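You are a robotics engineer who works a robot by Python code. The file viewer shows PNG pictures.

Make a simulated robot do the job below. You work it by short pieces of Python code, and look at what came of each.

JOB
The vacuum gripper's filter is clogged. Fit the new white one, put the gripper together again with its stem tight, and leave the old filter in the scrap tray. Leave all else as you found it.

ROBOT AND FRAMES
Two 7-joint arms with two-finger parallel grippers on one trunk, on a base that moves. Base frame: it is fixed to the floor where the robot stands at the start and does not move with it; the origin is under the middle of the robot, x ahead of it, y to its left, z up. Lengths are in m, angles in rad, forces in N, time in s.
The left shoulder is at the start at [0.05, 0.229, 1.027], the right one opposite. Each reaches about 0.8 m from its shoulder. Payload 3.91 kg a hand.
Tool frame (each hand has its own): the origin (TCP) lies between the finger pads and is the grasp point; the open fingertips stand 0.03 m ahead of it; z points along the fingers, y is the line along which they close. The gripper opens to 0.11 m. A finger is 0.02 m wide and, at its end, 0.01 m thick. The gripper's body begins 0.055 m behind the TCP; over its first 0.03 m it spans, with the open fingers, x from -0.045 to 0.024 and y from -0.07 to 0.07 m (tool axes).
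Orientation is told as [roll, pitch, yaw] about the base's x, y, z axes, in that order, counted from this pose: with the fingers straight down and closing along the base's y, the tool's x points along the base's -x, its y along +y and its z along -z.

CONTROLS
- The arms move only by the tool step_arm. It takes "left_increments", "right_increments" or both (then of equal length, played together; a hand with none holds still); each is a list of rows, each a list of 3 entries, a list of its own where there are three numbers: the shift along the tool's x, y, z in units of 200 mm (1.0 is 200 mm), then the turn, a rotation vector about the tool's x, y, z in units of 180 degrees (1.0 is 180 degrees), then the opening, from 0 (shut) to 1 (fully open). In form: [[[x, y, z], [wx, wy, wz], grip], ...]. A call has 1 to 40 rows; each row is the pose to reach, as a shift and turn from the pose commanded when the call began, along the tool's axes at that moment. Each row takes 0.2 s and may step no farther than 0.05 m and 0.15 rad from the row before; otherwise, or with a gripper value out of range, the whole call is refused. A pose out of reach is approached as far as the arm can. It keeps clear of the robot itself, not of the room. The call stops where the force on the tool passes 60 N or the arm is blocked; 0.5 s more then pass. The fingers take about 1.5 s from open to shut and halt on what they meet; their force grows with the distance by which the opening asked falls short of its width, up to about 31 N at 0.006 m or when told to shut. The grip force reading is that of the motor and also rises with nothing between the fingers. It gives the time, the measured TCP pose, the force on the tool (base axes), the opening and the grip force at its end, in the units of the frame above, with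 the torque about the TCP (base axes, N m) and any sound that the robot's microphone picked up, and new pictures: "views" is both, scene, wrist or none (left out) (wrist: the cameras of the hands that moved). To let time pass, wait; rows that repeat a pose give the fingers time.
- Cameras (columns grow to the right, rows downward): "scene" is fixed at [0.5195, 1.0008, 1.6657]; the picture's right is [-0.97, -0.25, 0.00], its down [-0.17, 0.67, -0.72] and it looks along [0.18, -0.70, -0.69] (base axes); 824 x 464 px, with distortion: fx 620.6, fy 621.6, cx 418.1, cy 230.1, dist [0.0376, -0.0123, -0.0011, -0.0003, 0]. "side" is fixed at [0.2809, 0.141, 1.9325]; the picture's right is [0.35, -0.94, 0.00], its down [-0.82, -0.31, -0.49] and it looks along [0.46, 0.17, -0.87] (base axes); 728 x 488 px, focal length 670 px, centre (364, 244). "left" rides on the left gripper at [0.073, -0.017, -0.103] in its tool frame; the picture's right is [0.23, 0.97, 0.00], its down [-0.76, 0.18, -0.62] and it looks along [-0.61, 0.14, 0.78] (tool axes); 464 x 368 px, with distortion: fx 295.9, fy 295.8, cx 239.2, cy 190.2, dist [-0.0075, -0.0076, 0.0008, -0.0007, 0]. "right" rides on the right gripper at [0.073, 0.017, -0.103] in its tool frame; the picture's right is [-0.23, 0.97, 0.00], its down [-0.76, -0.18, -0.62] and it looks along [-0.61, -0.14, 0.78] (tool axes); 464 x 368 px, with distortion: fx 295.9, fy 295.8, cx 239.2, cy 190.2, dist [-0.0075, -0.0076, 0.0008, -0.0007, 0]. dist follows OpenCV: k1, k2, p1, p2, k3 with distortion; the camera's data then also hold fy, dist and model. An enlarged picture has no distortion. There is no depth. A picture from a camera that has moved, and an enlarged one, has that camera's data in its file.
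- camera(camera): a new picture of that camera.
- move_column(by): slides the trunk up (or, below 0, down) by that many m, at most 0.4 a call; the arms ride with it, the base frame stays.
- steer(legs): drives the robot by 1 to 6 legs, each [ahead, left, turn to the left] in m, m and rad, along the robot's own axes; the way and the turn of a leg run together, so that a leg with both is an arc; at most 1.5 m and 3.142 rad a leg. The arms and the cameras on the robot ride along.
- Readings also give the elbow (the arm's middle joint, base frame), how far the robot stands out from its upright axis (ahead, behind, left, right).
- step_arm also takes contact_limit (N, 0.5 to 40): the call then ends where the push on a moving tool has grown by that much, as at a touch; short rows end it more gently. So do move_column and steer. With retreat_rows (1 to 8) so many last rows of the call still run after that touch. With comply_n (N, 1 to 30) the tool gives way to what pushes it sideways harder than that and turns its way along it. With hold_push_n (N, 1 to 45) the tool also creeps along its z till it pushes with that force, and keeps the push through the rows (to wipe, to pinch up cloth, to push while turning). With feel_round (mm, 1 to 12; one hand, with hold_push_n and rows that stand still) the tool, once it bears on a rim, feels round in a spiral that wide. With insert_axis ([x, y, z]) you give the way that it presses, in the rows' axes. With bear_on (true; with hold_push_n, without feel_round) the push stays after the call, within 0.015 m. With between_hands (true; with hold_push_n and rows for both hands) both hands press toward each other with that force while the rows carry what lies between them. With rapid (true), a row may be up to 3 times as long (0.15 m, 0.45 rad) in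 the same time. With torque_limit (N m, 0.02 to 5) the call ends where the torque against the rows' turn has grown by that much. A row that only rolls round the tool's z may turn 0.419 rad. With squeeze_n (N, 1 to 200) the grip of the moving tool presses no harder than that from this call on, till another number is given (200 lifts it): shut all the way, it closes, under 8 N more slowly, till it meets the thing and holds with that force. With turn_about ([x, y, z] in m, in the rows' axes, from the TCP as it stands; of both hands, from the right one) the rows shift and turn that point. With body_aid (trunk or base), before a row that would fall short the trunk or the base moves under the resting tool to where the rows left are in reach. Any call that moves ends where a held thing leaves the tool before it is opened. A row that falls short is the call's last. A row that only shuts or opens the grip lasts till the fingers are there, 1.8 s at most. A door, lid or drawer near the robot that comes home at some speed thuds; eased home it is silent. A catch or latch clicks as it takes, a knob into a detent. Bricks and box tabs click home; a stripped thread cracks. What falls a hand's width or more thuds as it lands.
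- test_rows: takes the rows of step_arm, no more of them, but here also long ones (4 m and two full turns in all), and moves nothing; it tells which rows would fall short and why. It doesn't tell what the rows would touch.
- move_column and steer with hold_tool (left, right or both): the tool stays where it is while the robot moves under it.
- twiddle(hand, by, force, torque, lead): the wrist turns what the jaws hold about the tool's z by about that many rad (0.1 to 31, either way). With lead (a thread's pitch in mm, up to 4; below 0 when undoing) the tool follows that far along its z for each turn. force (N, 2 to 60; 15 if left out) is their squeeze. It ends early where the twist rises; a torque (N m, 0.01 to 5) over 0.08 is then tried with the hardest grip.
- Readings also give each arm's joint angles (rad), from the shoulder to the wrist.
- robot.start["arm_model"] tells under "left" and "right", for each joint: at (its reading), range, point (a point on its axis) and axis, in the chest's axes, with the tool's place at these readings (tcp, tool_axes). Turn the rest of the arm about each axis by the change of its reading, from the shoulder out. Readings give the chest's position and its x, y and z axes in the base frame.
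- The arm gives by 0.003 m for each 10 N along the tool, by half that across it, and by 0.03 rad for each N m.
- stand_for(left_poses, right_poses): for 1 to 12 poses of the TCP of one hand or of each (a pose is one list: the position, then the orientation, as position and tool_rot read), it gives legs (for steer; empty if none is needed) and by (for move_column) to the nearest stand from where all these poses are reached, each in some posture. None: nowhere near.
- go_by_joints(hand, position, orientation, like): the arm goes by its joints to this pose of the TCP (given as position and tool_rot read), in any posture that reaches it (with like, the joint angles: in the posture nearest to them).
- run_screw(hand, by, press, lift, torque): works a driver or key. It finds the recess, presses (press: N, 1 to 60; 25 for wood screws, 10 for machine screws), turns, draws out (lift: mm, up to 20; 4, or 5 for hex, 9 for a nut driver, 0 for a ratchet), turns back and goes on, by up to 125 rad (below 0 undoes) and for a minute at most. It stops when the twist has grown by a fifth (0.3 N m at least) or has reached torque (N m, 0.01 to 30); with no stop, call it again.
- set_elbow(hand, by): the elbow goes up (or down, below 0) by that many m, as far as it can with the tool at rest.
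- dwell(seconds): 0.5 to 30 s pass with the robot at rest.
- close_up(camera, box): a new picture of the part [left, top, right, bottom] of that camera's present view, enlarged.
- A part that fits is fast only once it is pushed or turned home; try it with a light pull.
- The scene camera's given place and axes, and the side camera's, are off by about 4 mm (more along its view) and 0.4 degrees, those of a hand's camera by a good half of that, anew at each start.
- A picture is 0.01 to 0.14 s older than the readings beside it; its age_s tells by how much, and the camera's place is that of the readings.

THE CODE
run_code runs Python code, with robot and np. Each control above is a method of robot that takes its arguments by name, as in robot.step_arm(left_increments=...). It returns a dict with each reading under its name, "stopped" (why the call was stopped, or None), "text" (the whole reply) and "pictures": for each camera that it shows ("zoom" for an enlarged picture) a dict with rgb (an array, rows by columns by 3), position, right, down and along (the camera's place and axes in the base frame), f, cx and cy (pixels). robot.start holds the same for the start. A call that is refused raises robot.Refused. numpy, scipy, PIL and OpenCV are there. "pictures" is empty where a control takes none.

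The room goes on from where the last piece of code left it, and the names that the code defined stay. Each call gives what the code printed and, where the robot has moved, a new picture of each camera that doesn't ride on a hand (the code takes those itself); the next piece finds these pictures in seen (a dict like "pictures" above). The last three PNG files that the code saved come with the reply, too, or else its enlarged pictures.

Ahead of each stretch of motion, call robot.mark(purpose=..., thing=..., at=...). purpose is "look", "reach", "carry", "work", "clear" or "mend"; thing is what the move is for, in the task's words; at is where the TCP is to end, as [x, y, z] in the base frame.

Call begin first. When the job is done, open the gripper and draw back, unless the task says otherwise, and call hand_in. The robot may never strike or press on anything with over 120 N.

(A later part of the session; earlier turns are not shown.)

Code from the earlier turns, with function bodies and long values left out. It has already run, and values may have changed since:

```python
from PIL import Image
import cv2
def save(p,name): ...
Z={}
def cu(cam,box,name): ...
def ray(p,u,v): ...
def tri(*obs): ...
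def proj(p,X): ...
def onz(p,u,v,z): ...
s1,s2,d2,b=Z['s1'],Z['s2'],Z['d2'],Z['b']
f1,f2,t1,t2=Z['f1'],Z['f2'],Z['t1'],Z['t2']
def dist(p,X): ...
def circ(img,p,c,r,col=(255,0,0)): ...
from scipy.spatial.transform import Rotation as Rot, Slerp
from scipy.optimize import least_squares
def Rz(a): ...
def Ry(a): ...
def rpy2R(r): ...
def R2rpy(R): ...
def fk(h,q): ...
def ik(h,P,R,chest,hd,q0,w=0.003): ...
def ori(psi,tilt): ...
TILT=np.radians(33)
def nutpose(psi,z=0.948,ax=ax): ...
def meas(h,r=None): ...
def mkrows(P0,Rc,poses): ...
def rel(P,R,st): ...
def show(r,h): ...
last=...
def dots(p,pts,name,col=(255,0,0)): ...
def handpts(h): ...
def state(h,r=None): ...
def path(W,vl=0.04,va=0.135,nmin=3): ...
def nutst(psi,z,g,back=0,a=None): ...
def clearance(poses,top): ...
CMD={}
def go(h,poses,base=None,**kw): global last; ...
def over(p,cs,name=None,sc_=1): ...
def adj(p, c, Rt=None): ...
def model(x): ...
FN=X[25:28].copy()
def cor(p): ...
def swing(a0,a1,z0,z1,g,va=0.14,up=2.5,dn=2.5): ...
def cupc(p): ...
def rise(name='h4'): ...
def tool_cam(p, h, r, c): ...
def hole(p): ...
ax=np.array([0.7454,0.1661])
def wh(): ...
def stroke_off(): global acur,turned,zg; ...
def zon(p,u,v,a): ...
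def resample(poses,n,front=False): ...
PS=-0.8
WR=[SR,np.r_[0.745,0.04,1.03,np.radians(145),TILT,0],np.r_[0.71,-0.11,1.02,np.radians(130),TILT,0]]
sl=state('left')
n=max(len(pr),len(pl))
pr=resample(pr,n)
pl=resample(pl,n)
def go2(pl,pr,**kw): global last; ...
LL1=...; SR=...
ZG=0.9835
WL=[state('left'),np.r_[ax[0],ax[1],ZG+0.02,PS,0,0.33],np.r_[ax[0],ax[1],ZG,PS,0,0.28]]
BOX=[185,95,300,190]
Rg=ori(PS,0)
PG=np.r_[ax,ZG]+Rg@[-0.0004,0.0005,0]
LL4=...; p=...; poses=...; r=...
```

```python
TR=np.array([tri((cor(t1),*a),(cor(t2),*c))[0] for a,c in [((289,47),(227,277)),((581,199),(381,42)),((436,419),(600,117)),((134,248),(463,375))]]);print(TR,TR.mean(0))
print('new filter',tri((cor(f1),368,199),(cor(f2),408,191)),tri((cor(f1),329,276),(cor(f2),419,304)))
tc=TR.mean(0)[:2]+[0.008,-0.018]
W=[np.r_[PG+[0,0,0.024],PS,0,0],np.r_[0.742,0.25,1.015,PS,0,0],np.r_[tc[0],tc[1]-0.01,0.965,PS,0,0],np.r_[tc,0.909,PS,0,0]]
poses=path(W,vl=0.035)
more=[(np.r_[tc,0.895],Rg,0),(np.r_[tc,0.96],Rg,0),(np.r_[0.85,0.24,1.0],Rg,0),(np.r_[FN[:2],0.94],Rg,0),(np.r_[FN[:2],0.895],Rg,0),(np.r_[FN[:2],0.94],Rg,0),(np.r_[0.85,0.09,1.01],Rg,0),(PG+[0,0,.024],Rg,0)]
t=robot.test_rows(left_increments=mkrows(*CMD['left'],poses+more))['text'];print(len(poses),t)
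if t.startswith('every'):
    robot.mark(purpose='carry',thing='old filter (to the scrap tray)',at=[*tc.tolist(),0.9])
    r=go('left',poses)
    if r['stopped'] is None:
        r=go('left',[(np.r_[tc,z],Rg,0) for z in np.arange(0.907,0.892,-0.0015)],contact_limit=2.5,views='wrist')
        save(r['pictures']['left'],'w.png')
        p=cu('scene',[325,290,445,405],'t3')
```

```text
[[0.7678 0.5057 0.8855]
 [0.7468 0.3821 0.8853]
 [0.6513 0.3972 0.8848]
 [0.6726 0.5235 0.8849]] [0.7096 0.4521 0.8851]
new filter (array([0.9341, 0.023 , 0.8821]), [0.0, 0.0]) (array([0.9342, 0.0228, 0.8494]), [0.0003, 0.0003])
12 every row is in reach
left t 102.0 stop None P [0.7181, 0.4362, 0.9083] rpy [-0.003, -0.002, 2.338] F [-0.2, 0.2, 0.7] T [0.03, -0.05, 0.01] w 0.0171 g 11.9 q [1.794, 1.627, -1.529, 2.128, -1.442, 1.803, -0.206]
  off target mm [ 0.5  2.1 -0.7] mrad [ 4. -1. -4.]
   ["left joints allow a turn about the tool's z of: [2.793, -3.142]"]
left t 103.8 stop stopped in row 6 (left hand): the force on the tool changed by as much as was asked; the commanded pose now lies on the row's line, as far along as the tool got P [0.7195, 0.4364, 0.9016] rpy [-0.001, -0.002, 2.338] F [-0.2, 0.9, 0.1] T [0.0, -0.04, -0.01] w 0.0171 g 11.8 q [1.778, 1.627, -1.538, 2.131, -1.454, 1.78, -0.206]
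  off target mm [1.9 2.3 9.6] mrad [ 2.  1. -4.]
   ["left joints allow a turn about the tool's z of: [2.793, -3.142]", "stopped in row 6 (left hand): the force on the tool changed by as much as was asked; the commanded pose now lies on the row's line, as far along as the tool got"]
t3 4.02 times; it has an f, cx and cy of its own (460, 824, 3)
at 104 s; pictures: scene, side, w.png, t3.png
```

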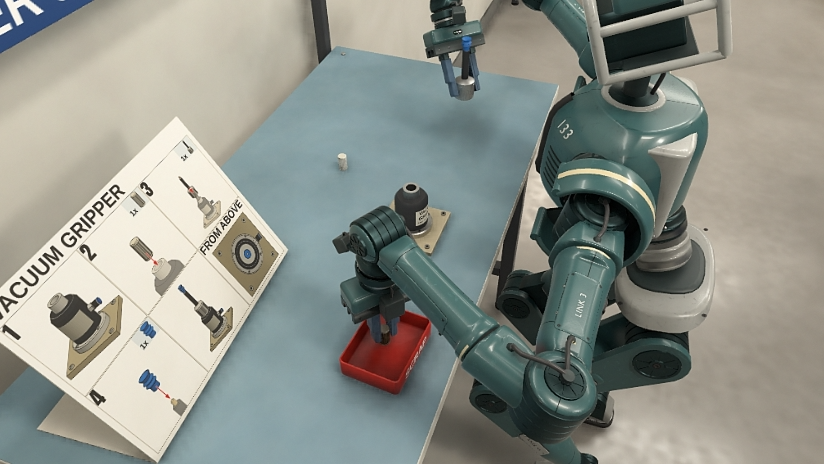

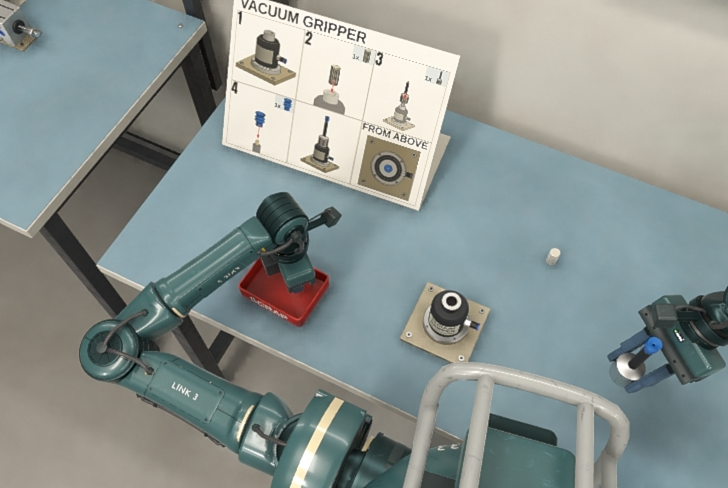

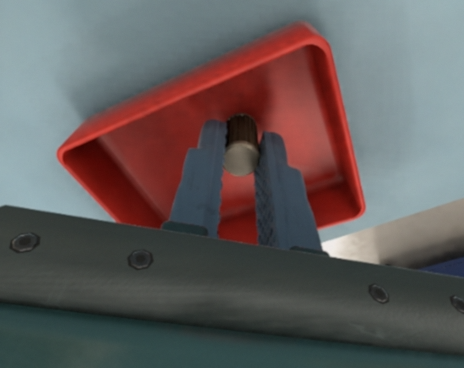

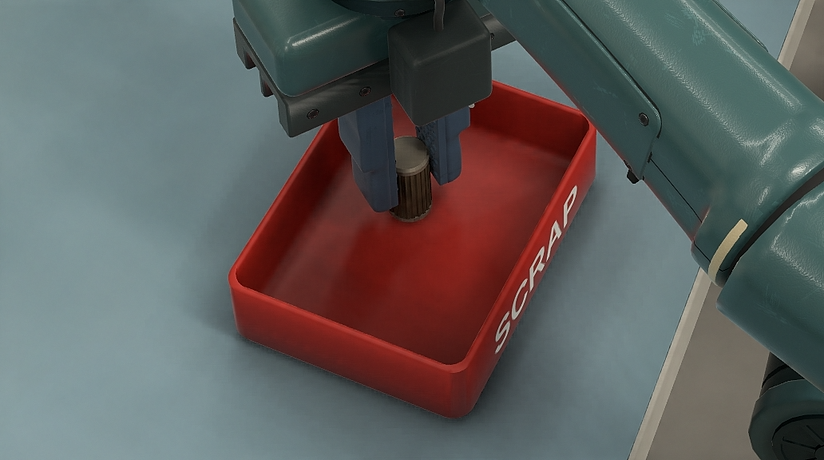

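```python
s0=state('left');s0[:3]=[0.7186,0.4360,0.9012];s0[5]=0.3
base=(s0[:3].copy(),rpy2R([-0.002,-0.002,2.338]))
robot.mark(purpose='clear',thing='old filter',at=[*s0[:2].tolist(),0.945])
r=go('left',[(*base,0.3)],base=base)
W=[s0,np.r_[s0[:2]+[0.001,-0.002],0.942,PS,0,0.3],np.r_[0.84,0.25,0.985,PS,0,0.33],np.r_[FN[0]-0.004,FN[1]+0.012,0.945,PS,0,0.33],np.r_[FN[:2],0.922,PS,0,0.33]]
poses=path(W,vl=0.038)
t=robot.test_rows(left_increments=mkrows(*CMD['left'],poses))['text'];print(len(poses),t)
if t.startswith('every') and last['left_width']>0.027:
    robot.mark(purpose='reach',thing='new white filter',at=poses[-1][0].tolist())
    r=go('left',poses);SL=W[-1]
    p=cu('left',[175,75,305,185],'l6');over(p,[(FN,0.009),([*FN[:2],0.85],0.009)]+[(x,0.0002) for x in handpts('left')[1:5]],'l6.png',2)
    p=cu('side',[505,215,600,297],'n4');dots(cor(p),handpts('left'),'n4.png')
    p=cu('scene',[300,110,385,187],'n5');dots(cor(p),handpts('left'),'n5.png')
```

```text
left t 104.3 stop None P [0.7195, 0.4363, 0.9016] rpy [-0.001, -0.002, 2.338] F [-0.2, 0.3, 0.0] T [0.01, 0.04, -0.01] w 0.0329 g 0.0 q [1.778, 1.627, -1.538, 2.131, -1.454, 1.78, -0.206]
  off target mm [0.9 0.3 0.4] mrad [-1.  1.  0.]
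   ["left joints allow a turn about the tool's z of: [2.793, -3.142]"]
16 every row is in reach
left t 107.9 stop None P [0.9358, 0.0217, 0.9218] rpy [0.003, 0.002, 2.344] F [-0.5, -0.3, 0.2] T [-0.01, 0.03, -0.01] w 0.0358 g 0.0 q [1.723, 0.075, -1.541, 0.925, -1.473, 1.693, 0.145]
  off target mm [ 1.6 -1.2 -0.2] mrad [-4.  1.  2.]
   ["left joints allow a turn about the tool's z of: [3.142, -2.793]"]
l6 3.38 times; it has an f, cx and cy of its own (374, 464, 3)
n4 5.95 times; it has an f, cx and cy of its own (488, 728, 3)
n5 5.99 times; it has an f, cx and cy of its own (460, 824, 3)
at 108 s; pictures: scene, side, l6.png, n4.png, n5.png
```

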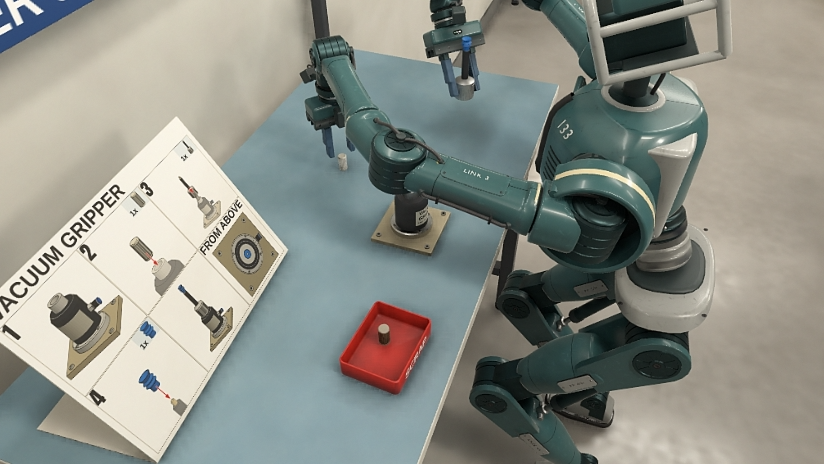

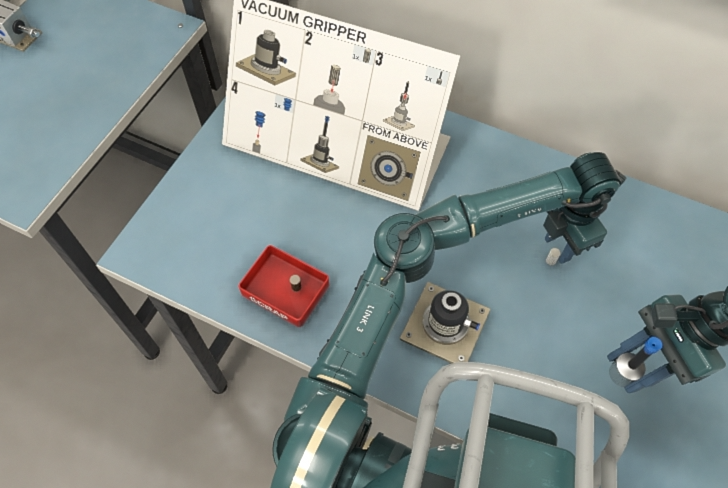

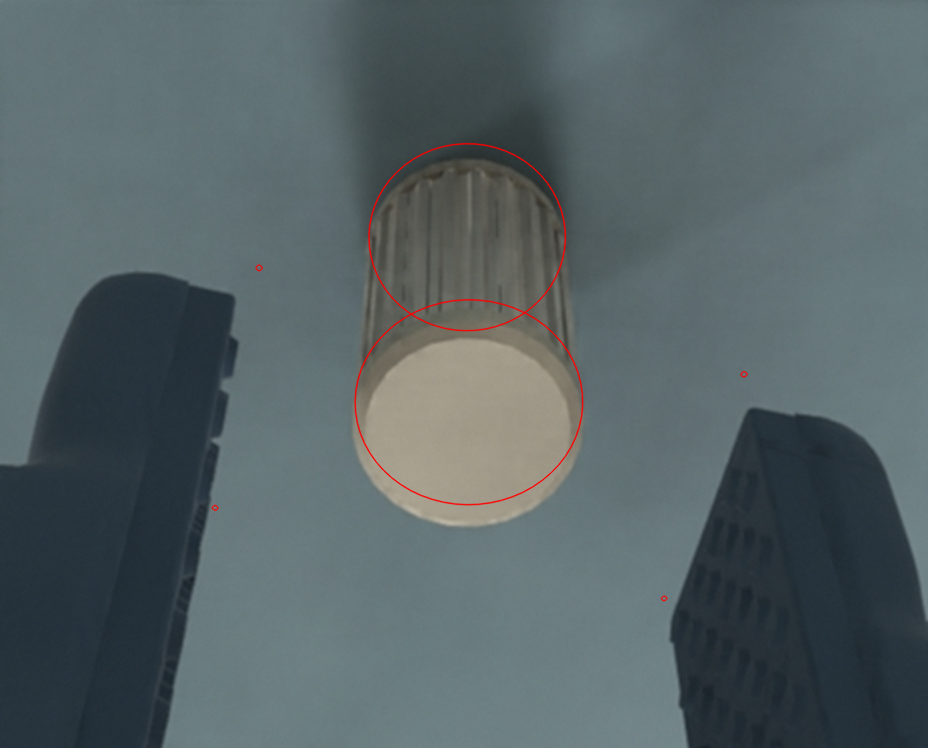

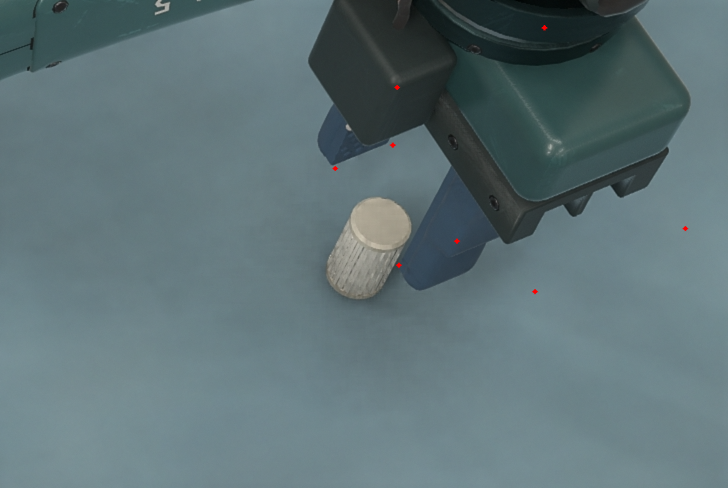

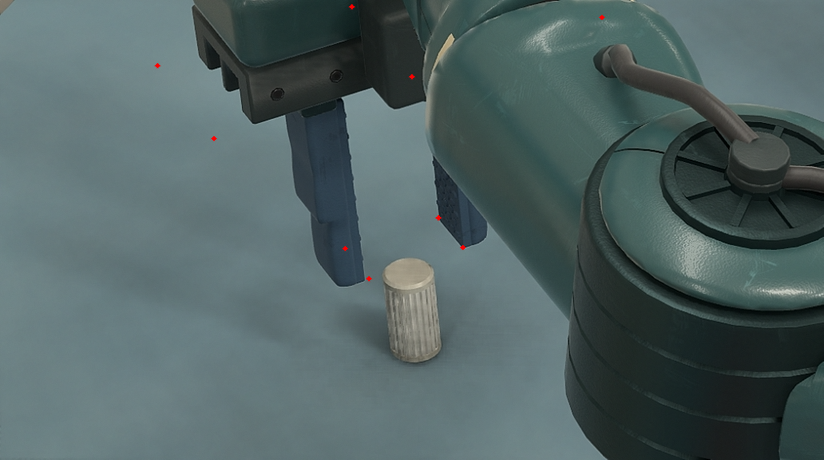

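```python
print({k:v for k,v in Z['l4'].items() if k!='rgb'})
TCL=tool_cam(Z['l1'],'left',LL1,np.zeros(6));print(TCL['position'],TCL['along'])
def intool(p):
    q=dict(p)
    for k in('position','right','down','along'):q[k]=TCL[k]
    return q
old=onz(intool(Z['l4']),226,260,0.0153);new=onz(intool(Z['l6']),233.6,215.7,0.9218-0.882);print(old,new)
d=new-old;d[2]=0
PN=np.r_[FN[:2],0.8978]+Rg@d;print(PN)
poses=path([SL,np.r_[PN[:2],0.910,PS,0,0.3],np.r_[PN,PS,0,0.27]],vl=0.012)
robot.mark(purpose='reach',thing='new white filter',at=PN.tolist())
if np.linalg.norm(d)<0.004:
    r=go('left',poses+[(PN,Rg,0)],squeeze_n=14)
    p=cu('left',BOX,'l7');Image.fromarray(np.hstack([Z['l5']['rgb'],Z['l7']['rgb']])).save('w.png')
    p=cu('scene',[300,110,385,187],'n5')
```

```text
{'position': array([0.8083, 0.1256, 1.0849]), 'right': array([-0.5444, -0.8388, -0.0027]), 'down': array([-0.6569,  0.4244,  0.6231]), 'along': array([-0.5215,  0.341 , -0.7821]), 'f': 1160.5, 'cx': 218.8, 'cy': 374.3, 'age_s': 0.025}
[ 0.0724 -0.0182 -0.1024] [-0.606   0.1426  0.7825]
[-0.0015  0.0002  0.0153] [-0.0028  0.0004  0.0398]
[0.9331 0.0237 0.8978]
left t 110.3 stop None P [0.934, 0.024, 0.8995] rpy [0.002, 0.002, 2.342] F [0.3, -0.2, 0.9] T [-0.01, -0.02, -0.02] w 0.0167 g 11.7 q [1.686, 0.093, -1.557, 0.965, -1.491, 1.655, 0.161]
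  off target mm [0.9 0.3 1.7] mrad [-3.  0.  0.]
   ["left joints allow a turn about the tool's z of: [3.142, -2.793]"]
l7 3.92 times; it has an f, cx and cy of its own (374, 464, 3)
n5 5.99 times; it has an f, cx and cy of its own (460, 824, 3)
at 110 s; pictures: scene, side, l7.png, w.png, n5.png
```

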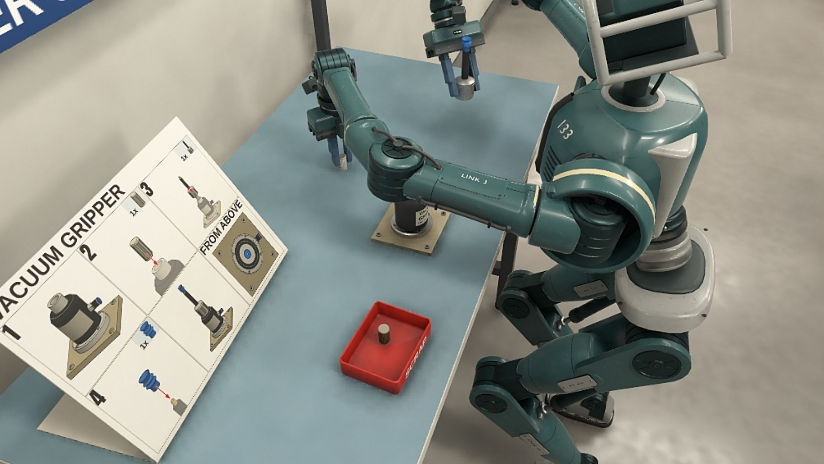

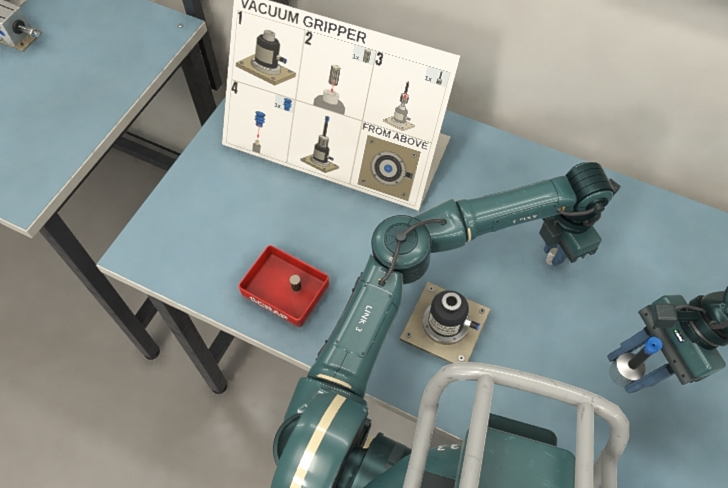

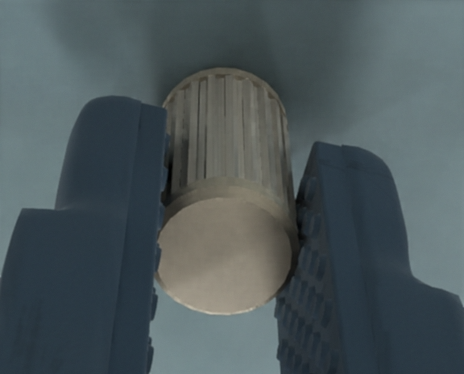

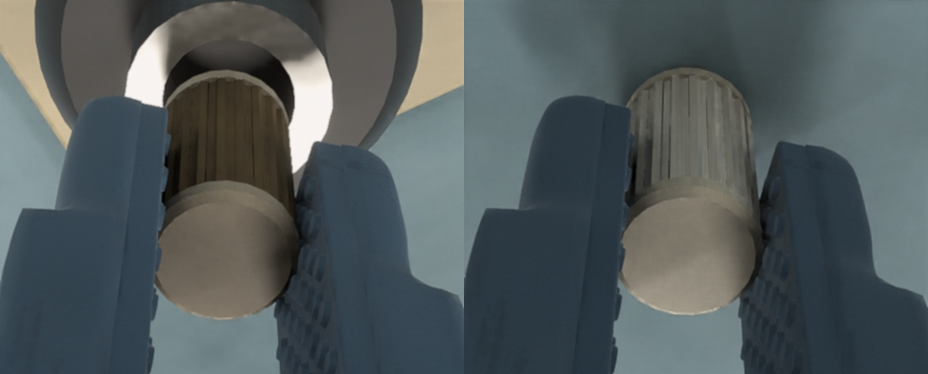

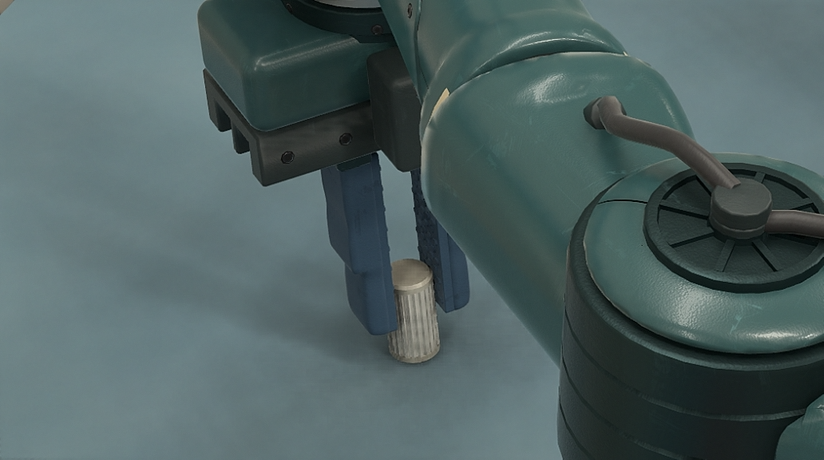

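```python
CMD['left']=(PN+[0.001,-0.0002,0.0007],Rot.from_rotvec([-0.003,0.001,0.001]).as_matrix()@Rg)
PH=np.array([0.7460,0.1672,1.0062])
s0=np.r_[CMD['left'][0],PS,0,0]
W=[s0,s0+[-0.003,0.002,0.04,0,0,0],np.r_[0.80,0.125,1.025,PS,0,0],np.r_[PH[:2]+[0.003,-0.002],1.016,PS,0,0],np.r_[PH,PS,0,0]]
poses=path(W,vl=0.03)
t=robot.test_rows(left_increments=mkrows(*CMD['left'],poses))['text'];print(len(poses),t,np.array([p[0] for p in poses]))
if t.startswith('every'):
    robot.mark(purpose='carry',thing='new white filter (to the neck)',at=PH.tolist())
    r=go('left',poses)
    p=cu('left',BOX,'l8');Image.fromarray(cv2.resize(np.vstack([Z['l5']['rgb'][:200],Z['l8']['rgb'][:200]]),None,fx=2,fy=2,interpolation=cv2.INTER_CUBIC)).save('w.png')
    p=cu('side',[415,262,500,344],'n6')
    Image.fromarray(cv2.resize(np.hstack([Z['n3']['rgb'][100:320,230:440],Z['n6']['rgb'][100:320,230:440]]),None,fx=2,fy=2,interpolation=cv2.INTER_CUBIC)).save('n6.png')
```

```text
13 every row is in reach [[0.9338 0.0237 0.9095]
 [0.932  0.0249 0.9314]
 [0.9222 0.0321 0.9552]
 [0.9049 0.0451 0.9721]
 [0.8861 0.0593 0.9864]
 [0.8666 0.0741 0.9989]
 [0.8465 0.0893 1.0098]
 [0.8259 0.1051 1.0189]
 [0.8046 0.1214 1.0247]
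 [0.783  0.1384 1.0242]
 [0.7616 0.1554 1.0209]
 [0.7482 0.1657 1.0148]
 [0.746  0.1672 1.0062]]
left t 113.4 stop None P [0.7456, 0.1664, 1.0062] rpy [0.001, 0.001, 2.344] F [-0.3, -0.2, 0.2] T [0.01, 0.02, 0.01] w 0.0167 g 12.1 q [2.023, 0.744, -1.52, 1.983, -1.117, 1.752, 0.576]
  off target mm [-0.4 -0.8  0. ] mrad [-1.  0.  2.]
   ["left joints allow a turn about the tool's z of: [3.665, -2.967]"]
l8 3.92 times; it has an f, cx and cy of its own (374, 464, 3)
n6 5.95 times; it has an f, cx and cy of its own (488, 728, 3)
at 113 s; pictures: scene, side, l8.png, w.png, n6.png
```

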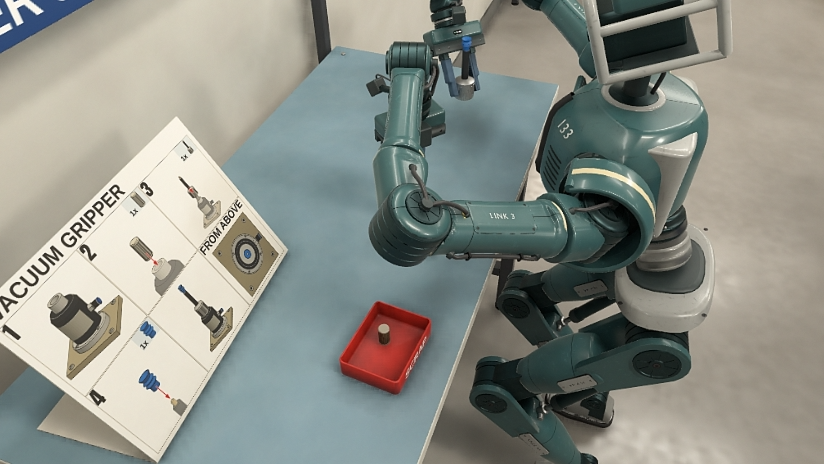

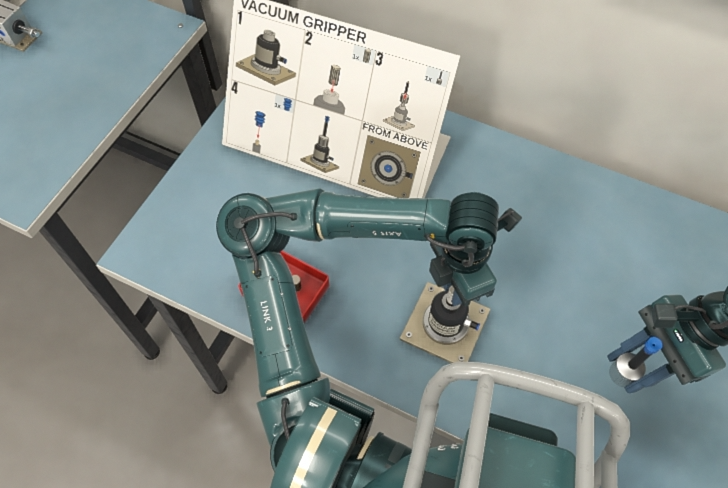

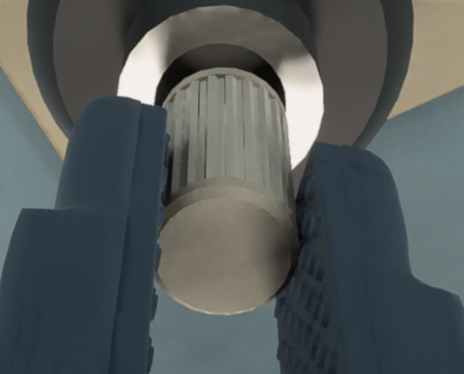

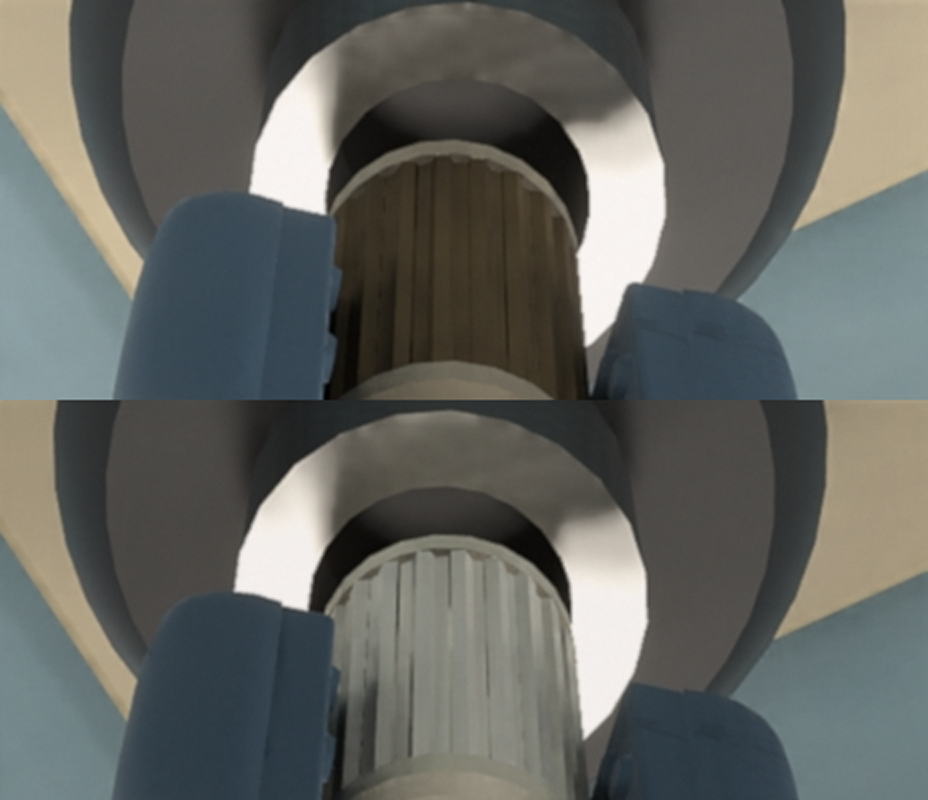

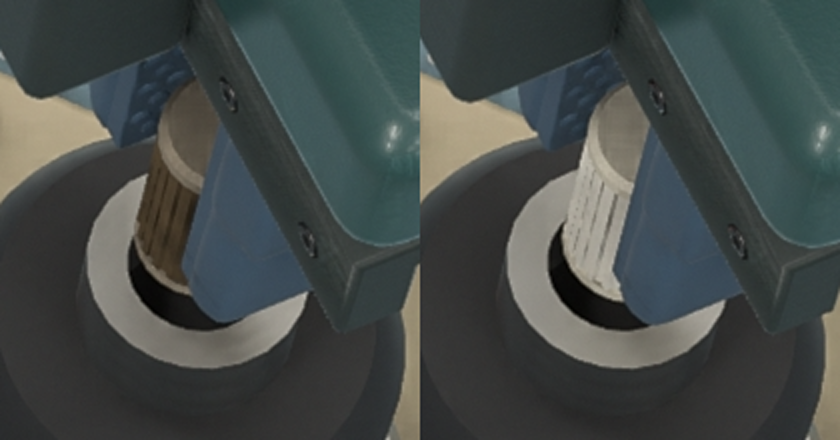

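```python
PI=PH[:2]+[-0.00035,0.00145]
zs=[1.0045,1.002,1.000,0.998,0.996,0.993,0.990,0.987,0.985,0.9835,0.9825,0.9815,0.9805,0.9795]
robot.mark(purpose='work',thing='new white filter (into the neck)',at=[*PI.tolist(),0.982])
r=go('left',[(np.r_[PI,z],Rg,0) for z in zs],contact_limit=6)
p=cu('left',BOX,'l9');Image.fromarray(np.hstack([Z['l4']['rgb'],Z['l9']['rgb']])).save('w.png')
p=cu('side',[415,262,500,344],'n6')
```

```text
left t 115.2 stop stopped in row 6 (left hand): the force on the tool changed by as much as was asked; the commanded pose now lies on the row's line, as far along as the tool got P [0.746, 0.17, 1.0] rpy [0.003, 0.001, 2.342] F [0.0, 0.0, 0.5] T [-0.02, -0.01, 0.0] w 0.0167 g 12.1 q [2.009, 0.757, -1.524, 2.0, -1.131, 1.744, 0.574]
  off target mm [ 0.3  1.4 20.5] mrad [-3.  1.  0.]
   ["left joints allow a turn about the tool's z of: [3.665, -2.967]", "stopped in row 6 (left hand): the force on the tool changed by as much as was asked; the commanded pose now lies on the row's line, as far along as the tool got"]
l9 3.92 times; it has an f, cx and cy of its own (374, 464, 3)
n6 5.95 times; it has an f, cx and cy of its own (488, 728, 3)
at 115 s; pictures: scene, side, l9.png, w.png, n6.png
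```

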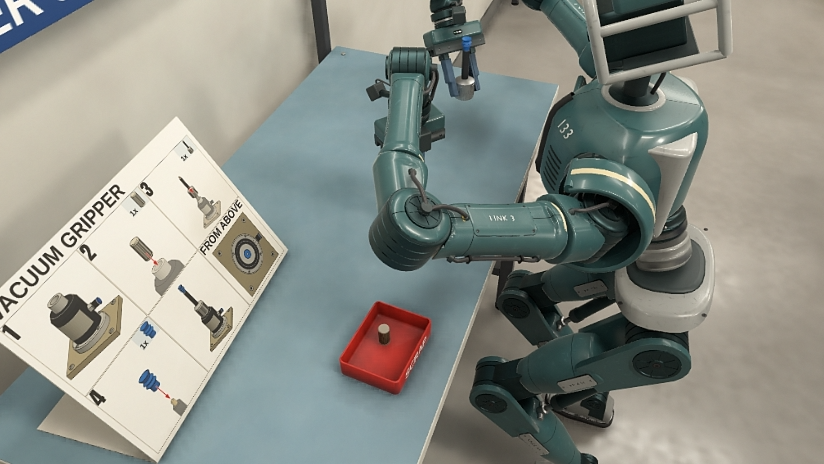

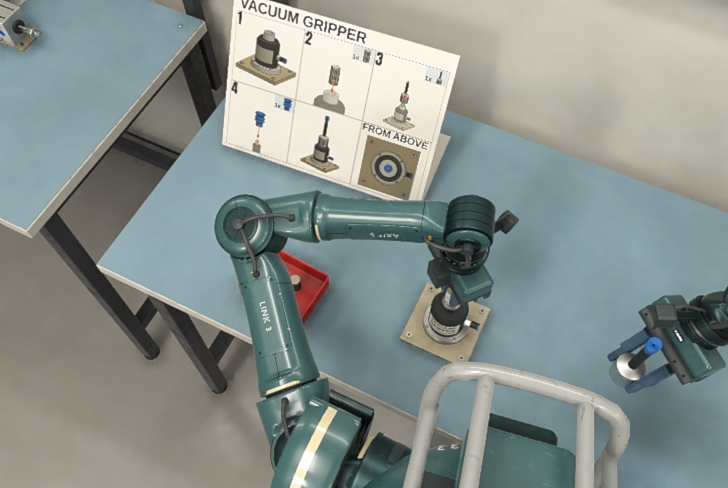

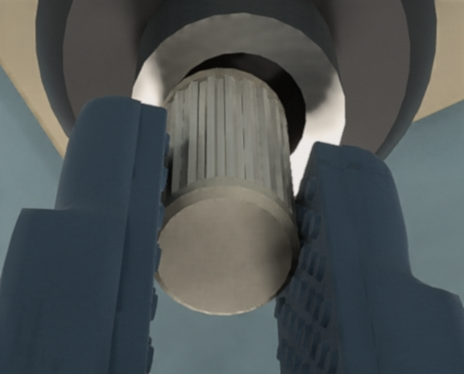

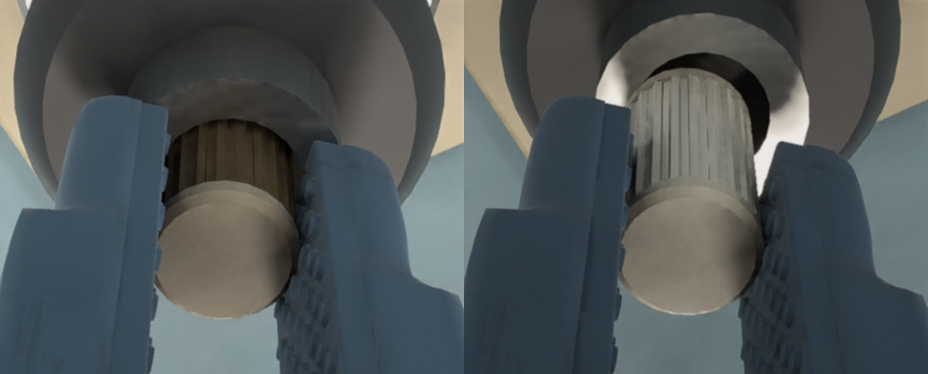

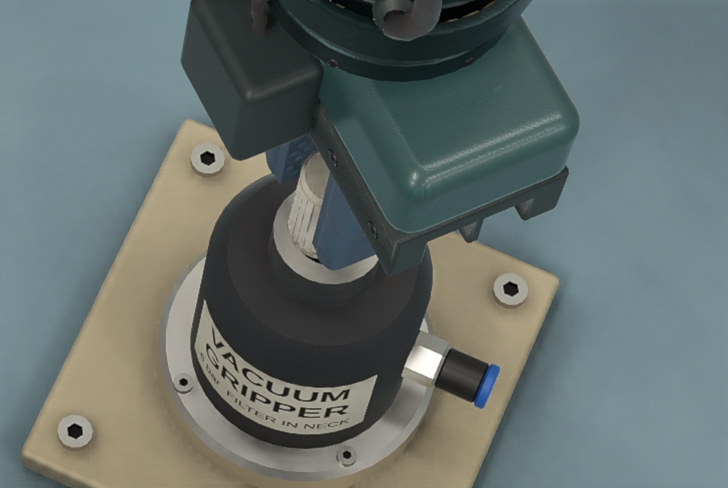

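```python
print(last['chest position'],last['chest axes'],LL4['chest position'],LL4['chest axes'])
C=Rz(-0.083);ch=np.array([0.368,0.0516,1.027])
for q in ([1.96,0.756,-1.517,2.023,-1.173,1.733,0.585],[1.995,0.742,-1.485,1.981,-1.129,1.778,0.578],[2.023,0.744,-1.52,1.983,-1.117,1.752,0.576],last['left_joint angles']):
    print(C@fk('left',q)[0]+ch)
# model in the tool frame: filter bottom and neck
pt=intool(Z['l9'])
def fitc(p,pts,z,r):
    P=np.array([onz(p,u,v,z)[:2] for u,v in pts])
    s=least_squares(lambda c:np.linalg.norm(P-c,axis=1)-r,[0,0]);return s.x,s.fun
im=cv2.resize(Z['l9']['rgb'][:220,100:380],None,fx=3,fy=3,interpolation=cv2.INTER_CUBIC);im=(255*(im/255.)**0.6).astype(np.uint8)
Image.fromarray(im).save('w.png')
Image.fromarray(cv2.resize(Z['n6']['rgb'][130:320,240:420],None,fx=4,fy=4,interpolation=cv2.INTER_CUBIC)).save('n6.png')
```

```text
[0.369, 0.0511, 1.027] [[0.9966, -0.083, 0.0], [0.083, 0.9966, 0.0], [0.0, 0.0, 1.0]] [0.369, 0.0513, 1.0256] [[0.9966, -0.083, -0.0001], [0.083, 0.9966, 0.0], [0.0001, 0.0, 1.0]]
[0.7448 0.1686 0.984 ]
[0.7448 0.1684 1.0081]
[0.7446 0.1675 1.0074]
[0.7443 0.1703 1.0003]
at 115 s; pictures: w.png, n6.png
```

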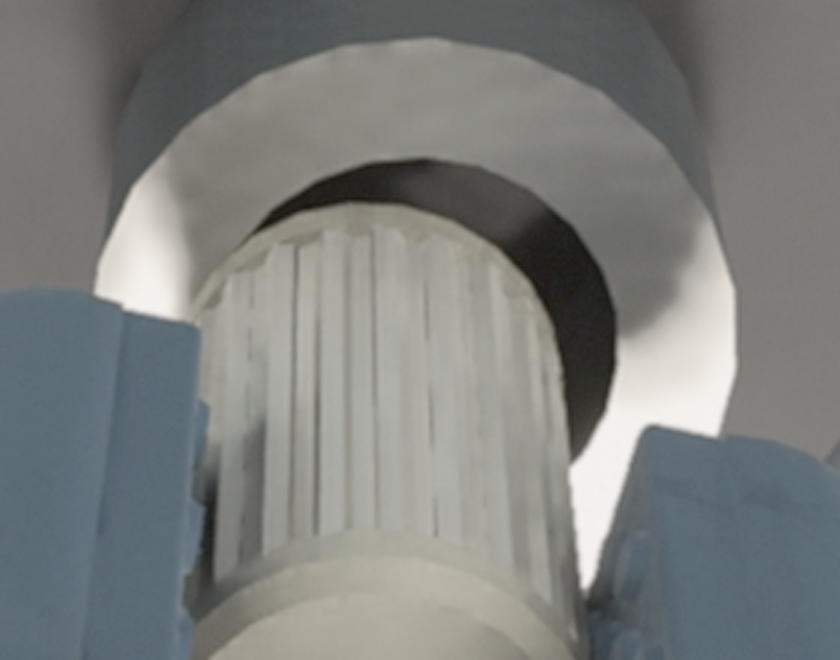

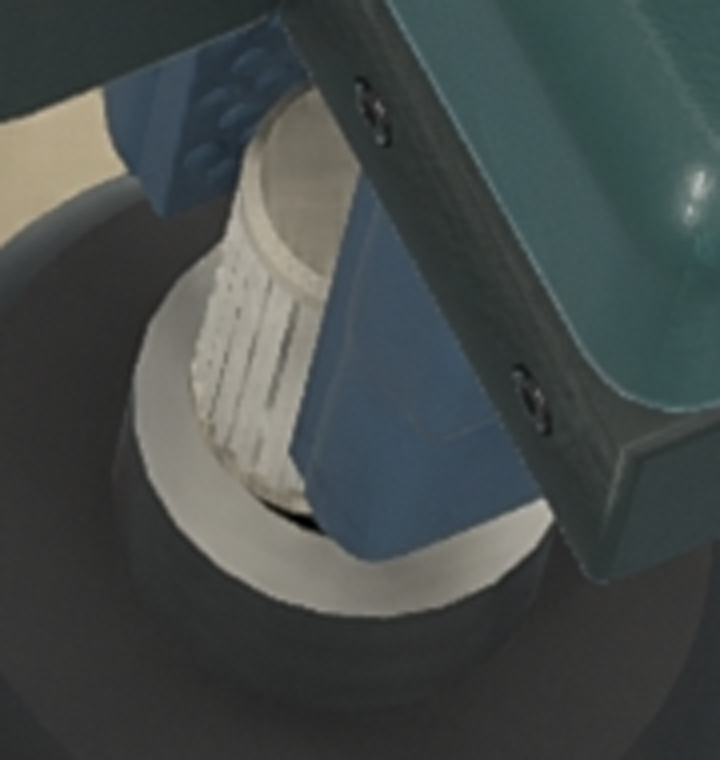

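```python
Pc=np.array([0.746,0.170,0.9990]);CMD['left']=(Pc,Rg)
Pt=Pc+[0.0005,-0.0025,0.0004]
robot.mark(purpose='mend',thing='new white filter (centre over the neck)',at=Pt.tolist())
r=go('left',[(Pc+[0.0002,-0.0012,0.0005],Rg,0),(Pt,Rg,0)])
def lookneck():
    p=cu('left',BOX,'l9');im=cv2.resize(p['rgb'][:220,100:380],None,fx=3,fy=3,interpolation=cv2.INTER_CUBIC);Image.fromarray((255*(im/255.)**0.6).astype(np.uint8)).save('w.png')
    p=cu('side',[415,262,500,344],'n6');Image.fromarray(cv2.resize(p['rgb'][130:320,240:420],None,fx=4,fy=4,interpolation=cv2.INTER_CUBIC)).save('n6.png')
    print(C@fk('left',last['left_joint angles'])[0]+ch)
lookneck()
```

```text
left t 115.7 stop None P [0.7469, 0.1663, 1.0004] rpy [0.003, 0.001, 2.342] F [0.5, 0.2, -0.6] T [0.02, 0.01, 0.0] w 0.0167 g 12.4 q [2.007, 0.749, -1.524, 1.995, -1.133, 1.742, 0.578]
  off target mm [ 0.4 -1.2  1. ] mrad [-3.  1.  0.]
   ["left joints allow a turn about the tool's z of: [3.665, -2.967]"]
l9 3.92 times; it has an f, cx and cy of its own (374, 464, 3)
n6 5.95 times; it has an f, cx and cy of its own (488, 728, 3)
[0.7451 0.1679 1.    ]
at 116 s; pictures: scene, side, l9.png, w.png, n6.png
```

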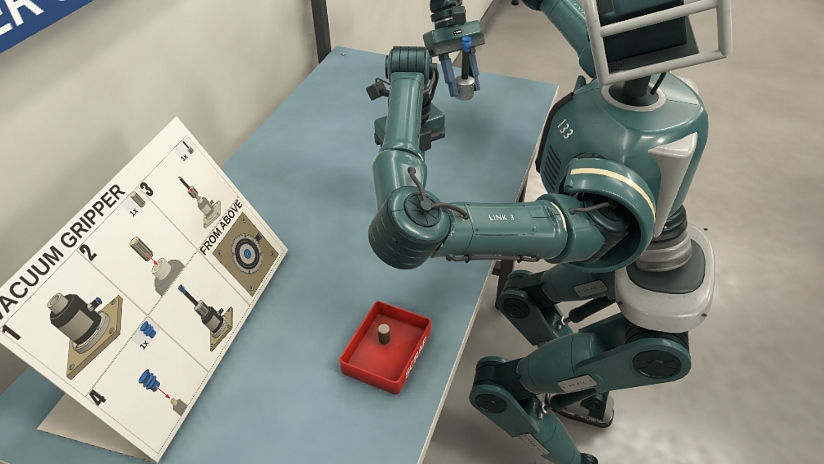

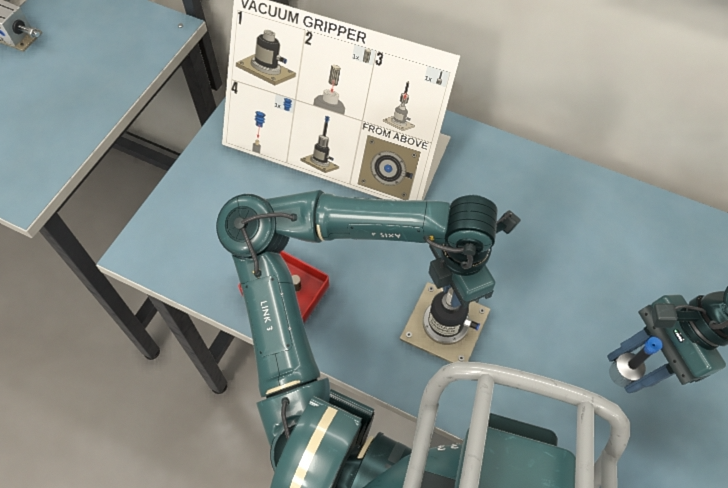

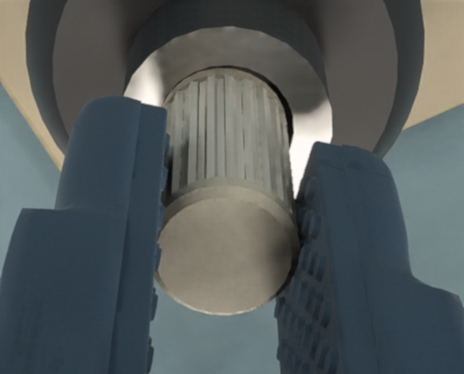

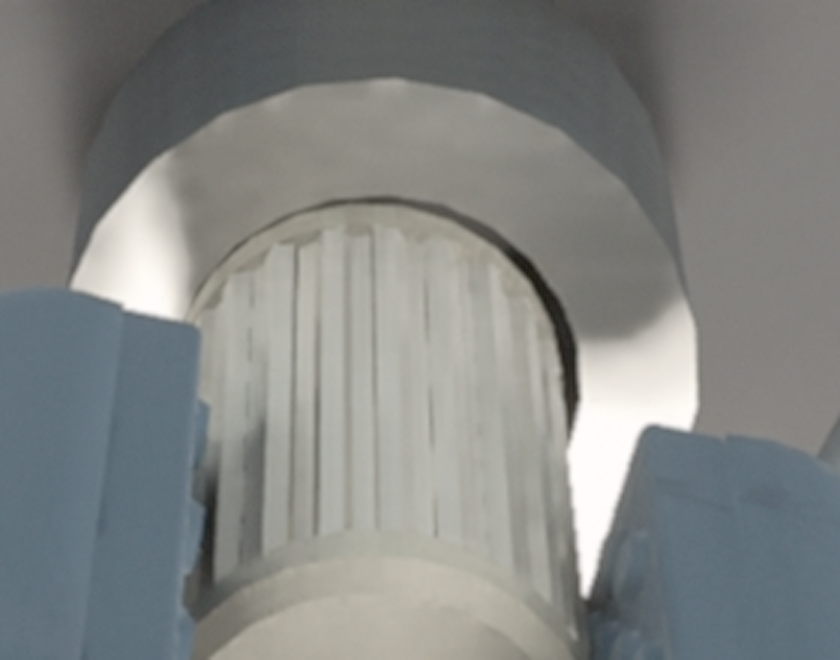

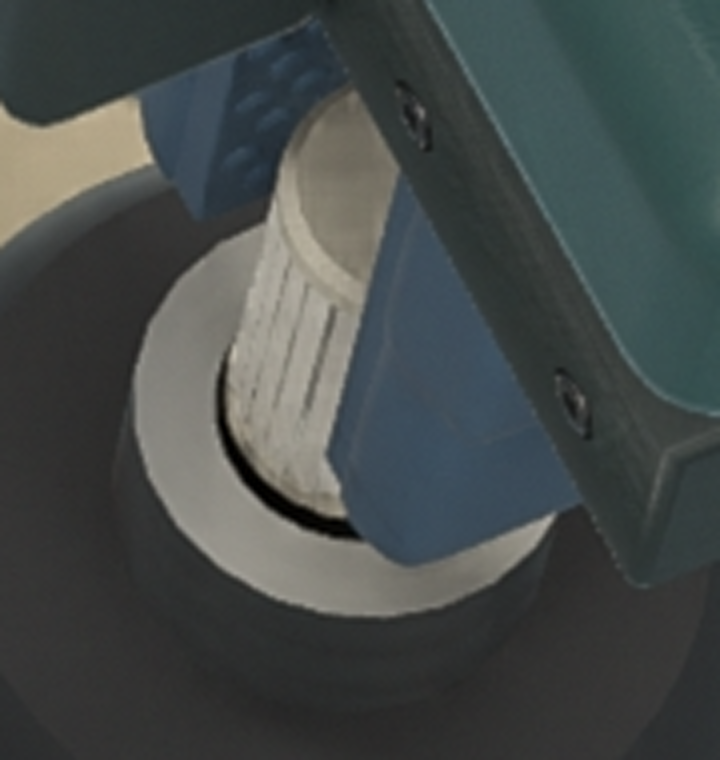

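```python
PI=Pt[:2]+[-0.0005,0.0]
zs=[0.9992,0.998,0.9965,0.994,0.991,0.988,0.9855,0.984,0.983,0.982,0.981,0.980]
robot.mark(purpose='work',thing='new white filter (into the neck)',at=[*PI.tolist(),0.982])
r=go('left',[(np.r_[PI,z],Rg,0) for z in zs],contact_limit=6)
lookneck();Image.fromarray(np.hstack([Z['l4']['rgb'],Z['l9']['rgb']])).save('w.png')
```

```text
left t 119.0 stop stopped in row 12 (left hand): the force on the tool changed by as much as was asked; the commanded pose now lies on the row's line, as far along as the tool got P [0.7461, 0.1671, 0.9839] rpy [0.001, 0.003, 2.344] F [-0.2, 0.1, 1.9] T [-0.01, 0.03, -0.02] w 0.0167 g 12.8 q [1.977, 0.757, -1.538, 2.023, -1.164, 1.716, 0.585]
  off target mm [ 0.1 -0.4  3.9] mrad [-3. -1.  2.]
   ["left joints allow a turn about the tool's z of: [3.665, -2.793]", "stopped in row 12 (left hand): the force on the tool changed by as much as was asked; the commanded pose now lies on the row's line, as far along as the tool got"]
l9 3.92 times; it has an f, cx and cy of its own (374, 464, 3)
n6 5.95 times; it has an f, cx and cy of its own (488, 728, 3)
[0.7447 0.1678 0.9837]
at 119 s; pictures: scene, side, l9.png, n6.png, w.png
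```

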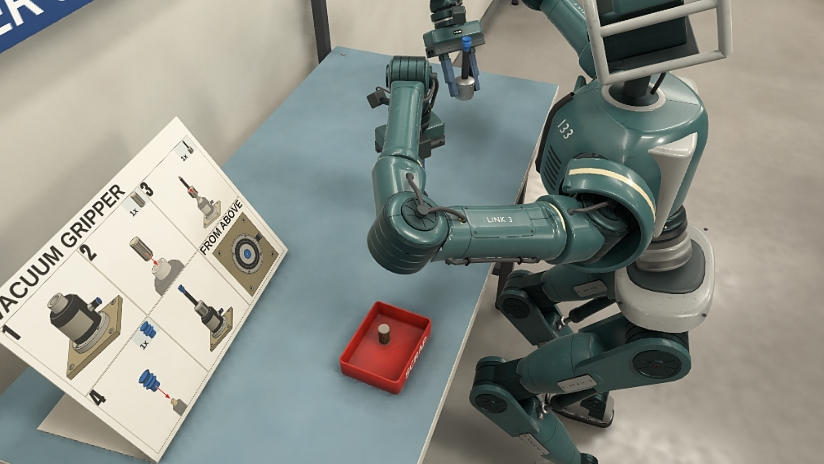

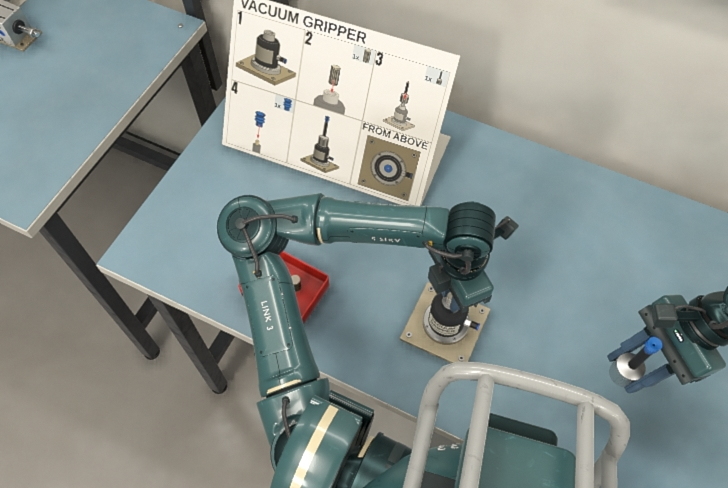

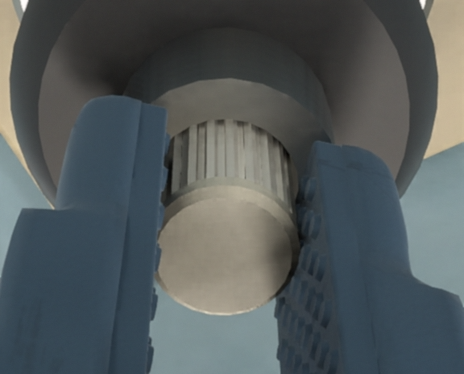

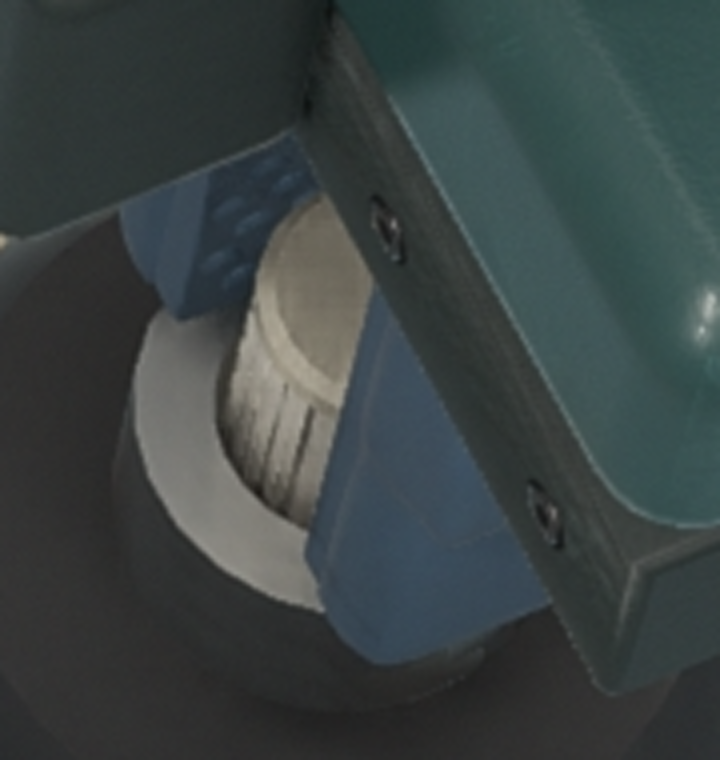

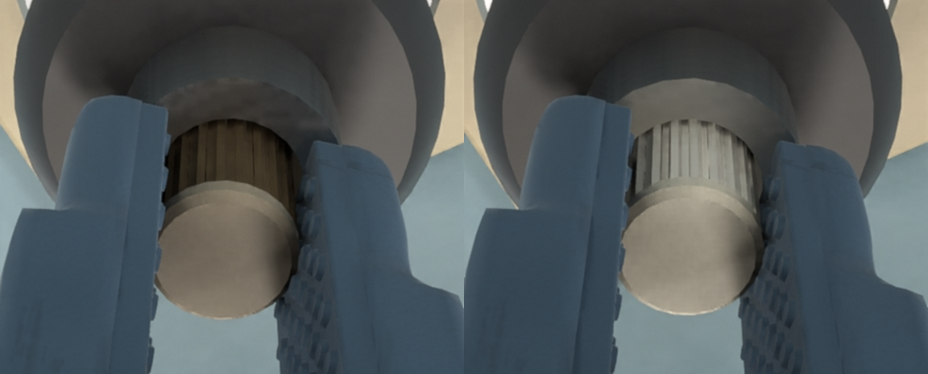

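```python
Pc=np.array([0.7461,0.1671,0.9830]);Z['l10']=Z['l9']
robot.mark(purpose='work',thing='new white filter (press home)',at=Pc.tolist())
r=go('left',[(Pc,Rg,0)]*3,base=(Pc,Rg),hold_push_n=11)
lookneck();Image.fromarray(np.hstack([Z['l10']['rgb'],Z['l9']['rgb']])).save('w.png')
```

```text
left t 119.7 stop None P [0.7459, 0.1671, 0.9838] rpy [0.0, 0.007, 2.345] F [0.0, 1.1, 11.1] T [0.05, 0.03, 0.0] w 0.0167 g 12.0 q [1.976, 0.757, -1.536, 2.025, -1.169, 1.714, 0.586]
  off target mm [-0.2  0.   0.8] mrad [-5. -5.  3.]
   ["left joints allow a turn about the tool's z of: [3.665, -2.793]"]
l9 3.92 times; it has an f, cx and cy of its own (374, 464, 3)
n6 5.95 times; it has an f, cx and cy of its own (488, 728, 3)
[0.7451 0.1673 0.9837]
at 120 s; pictures: scene, side, l9.png, n6.png, w.png
```

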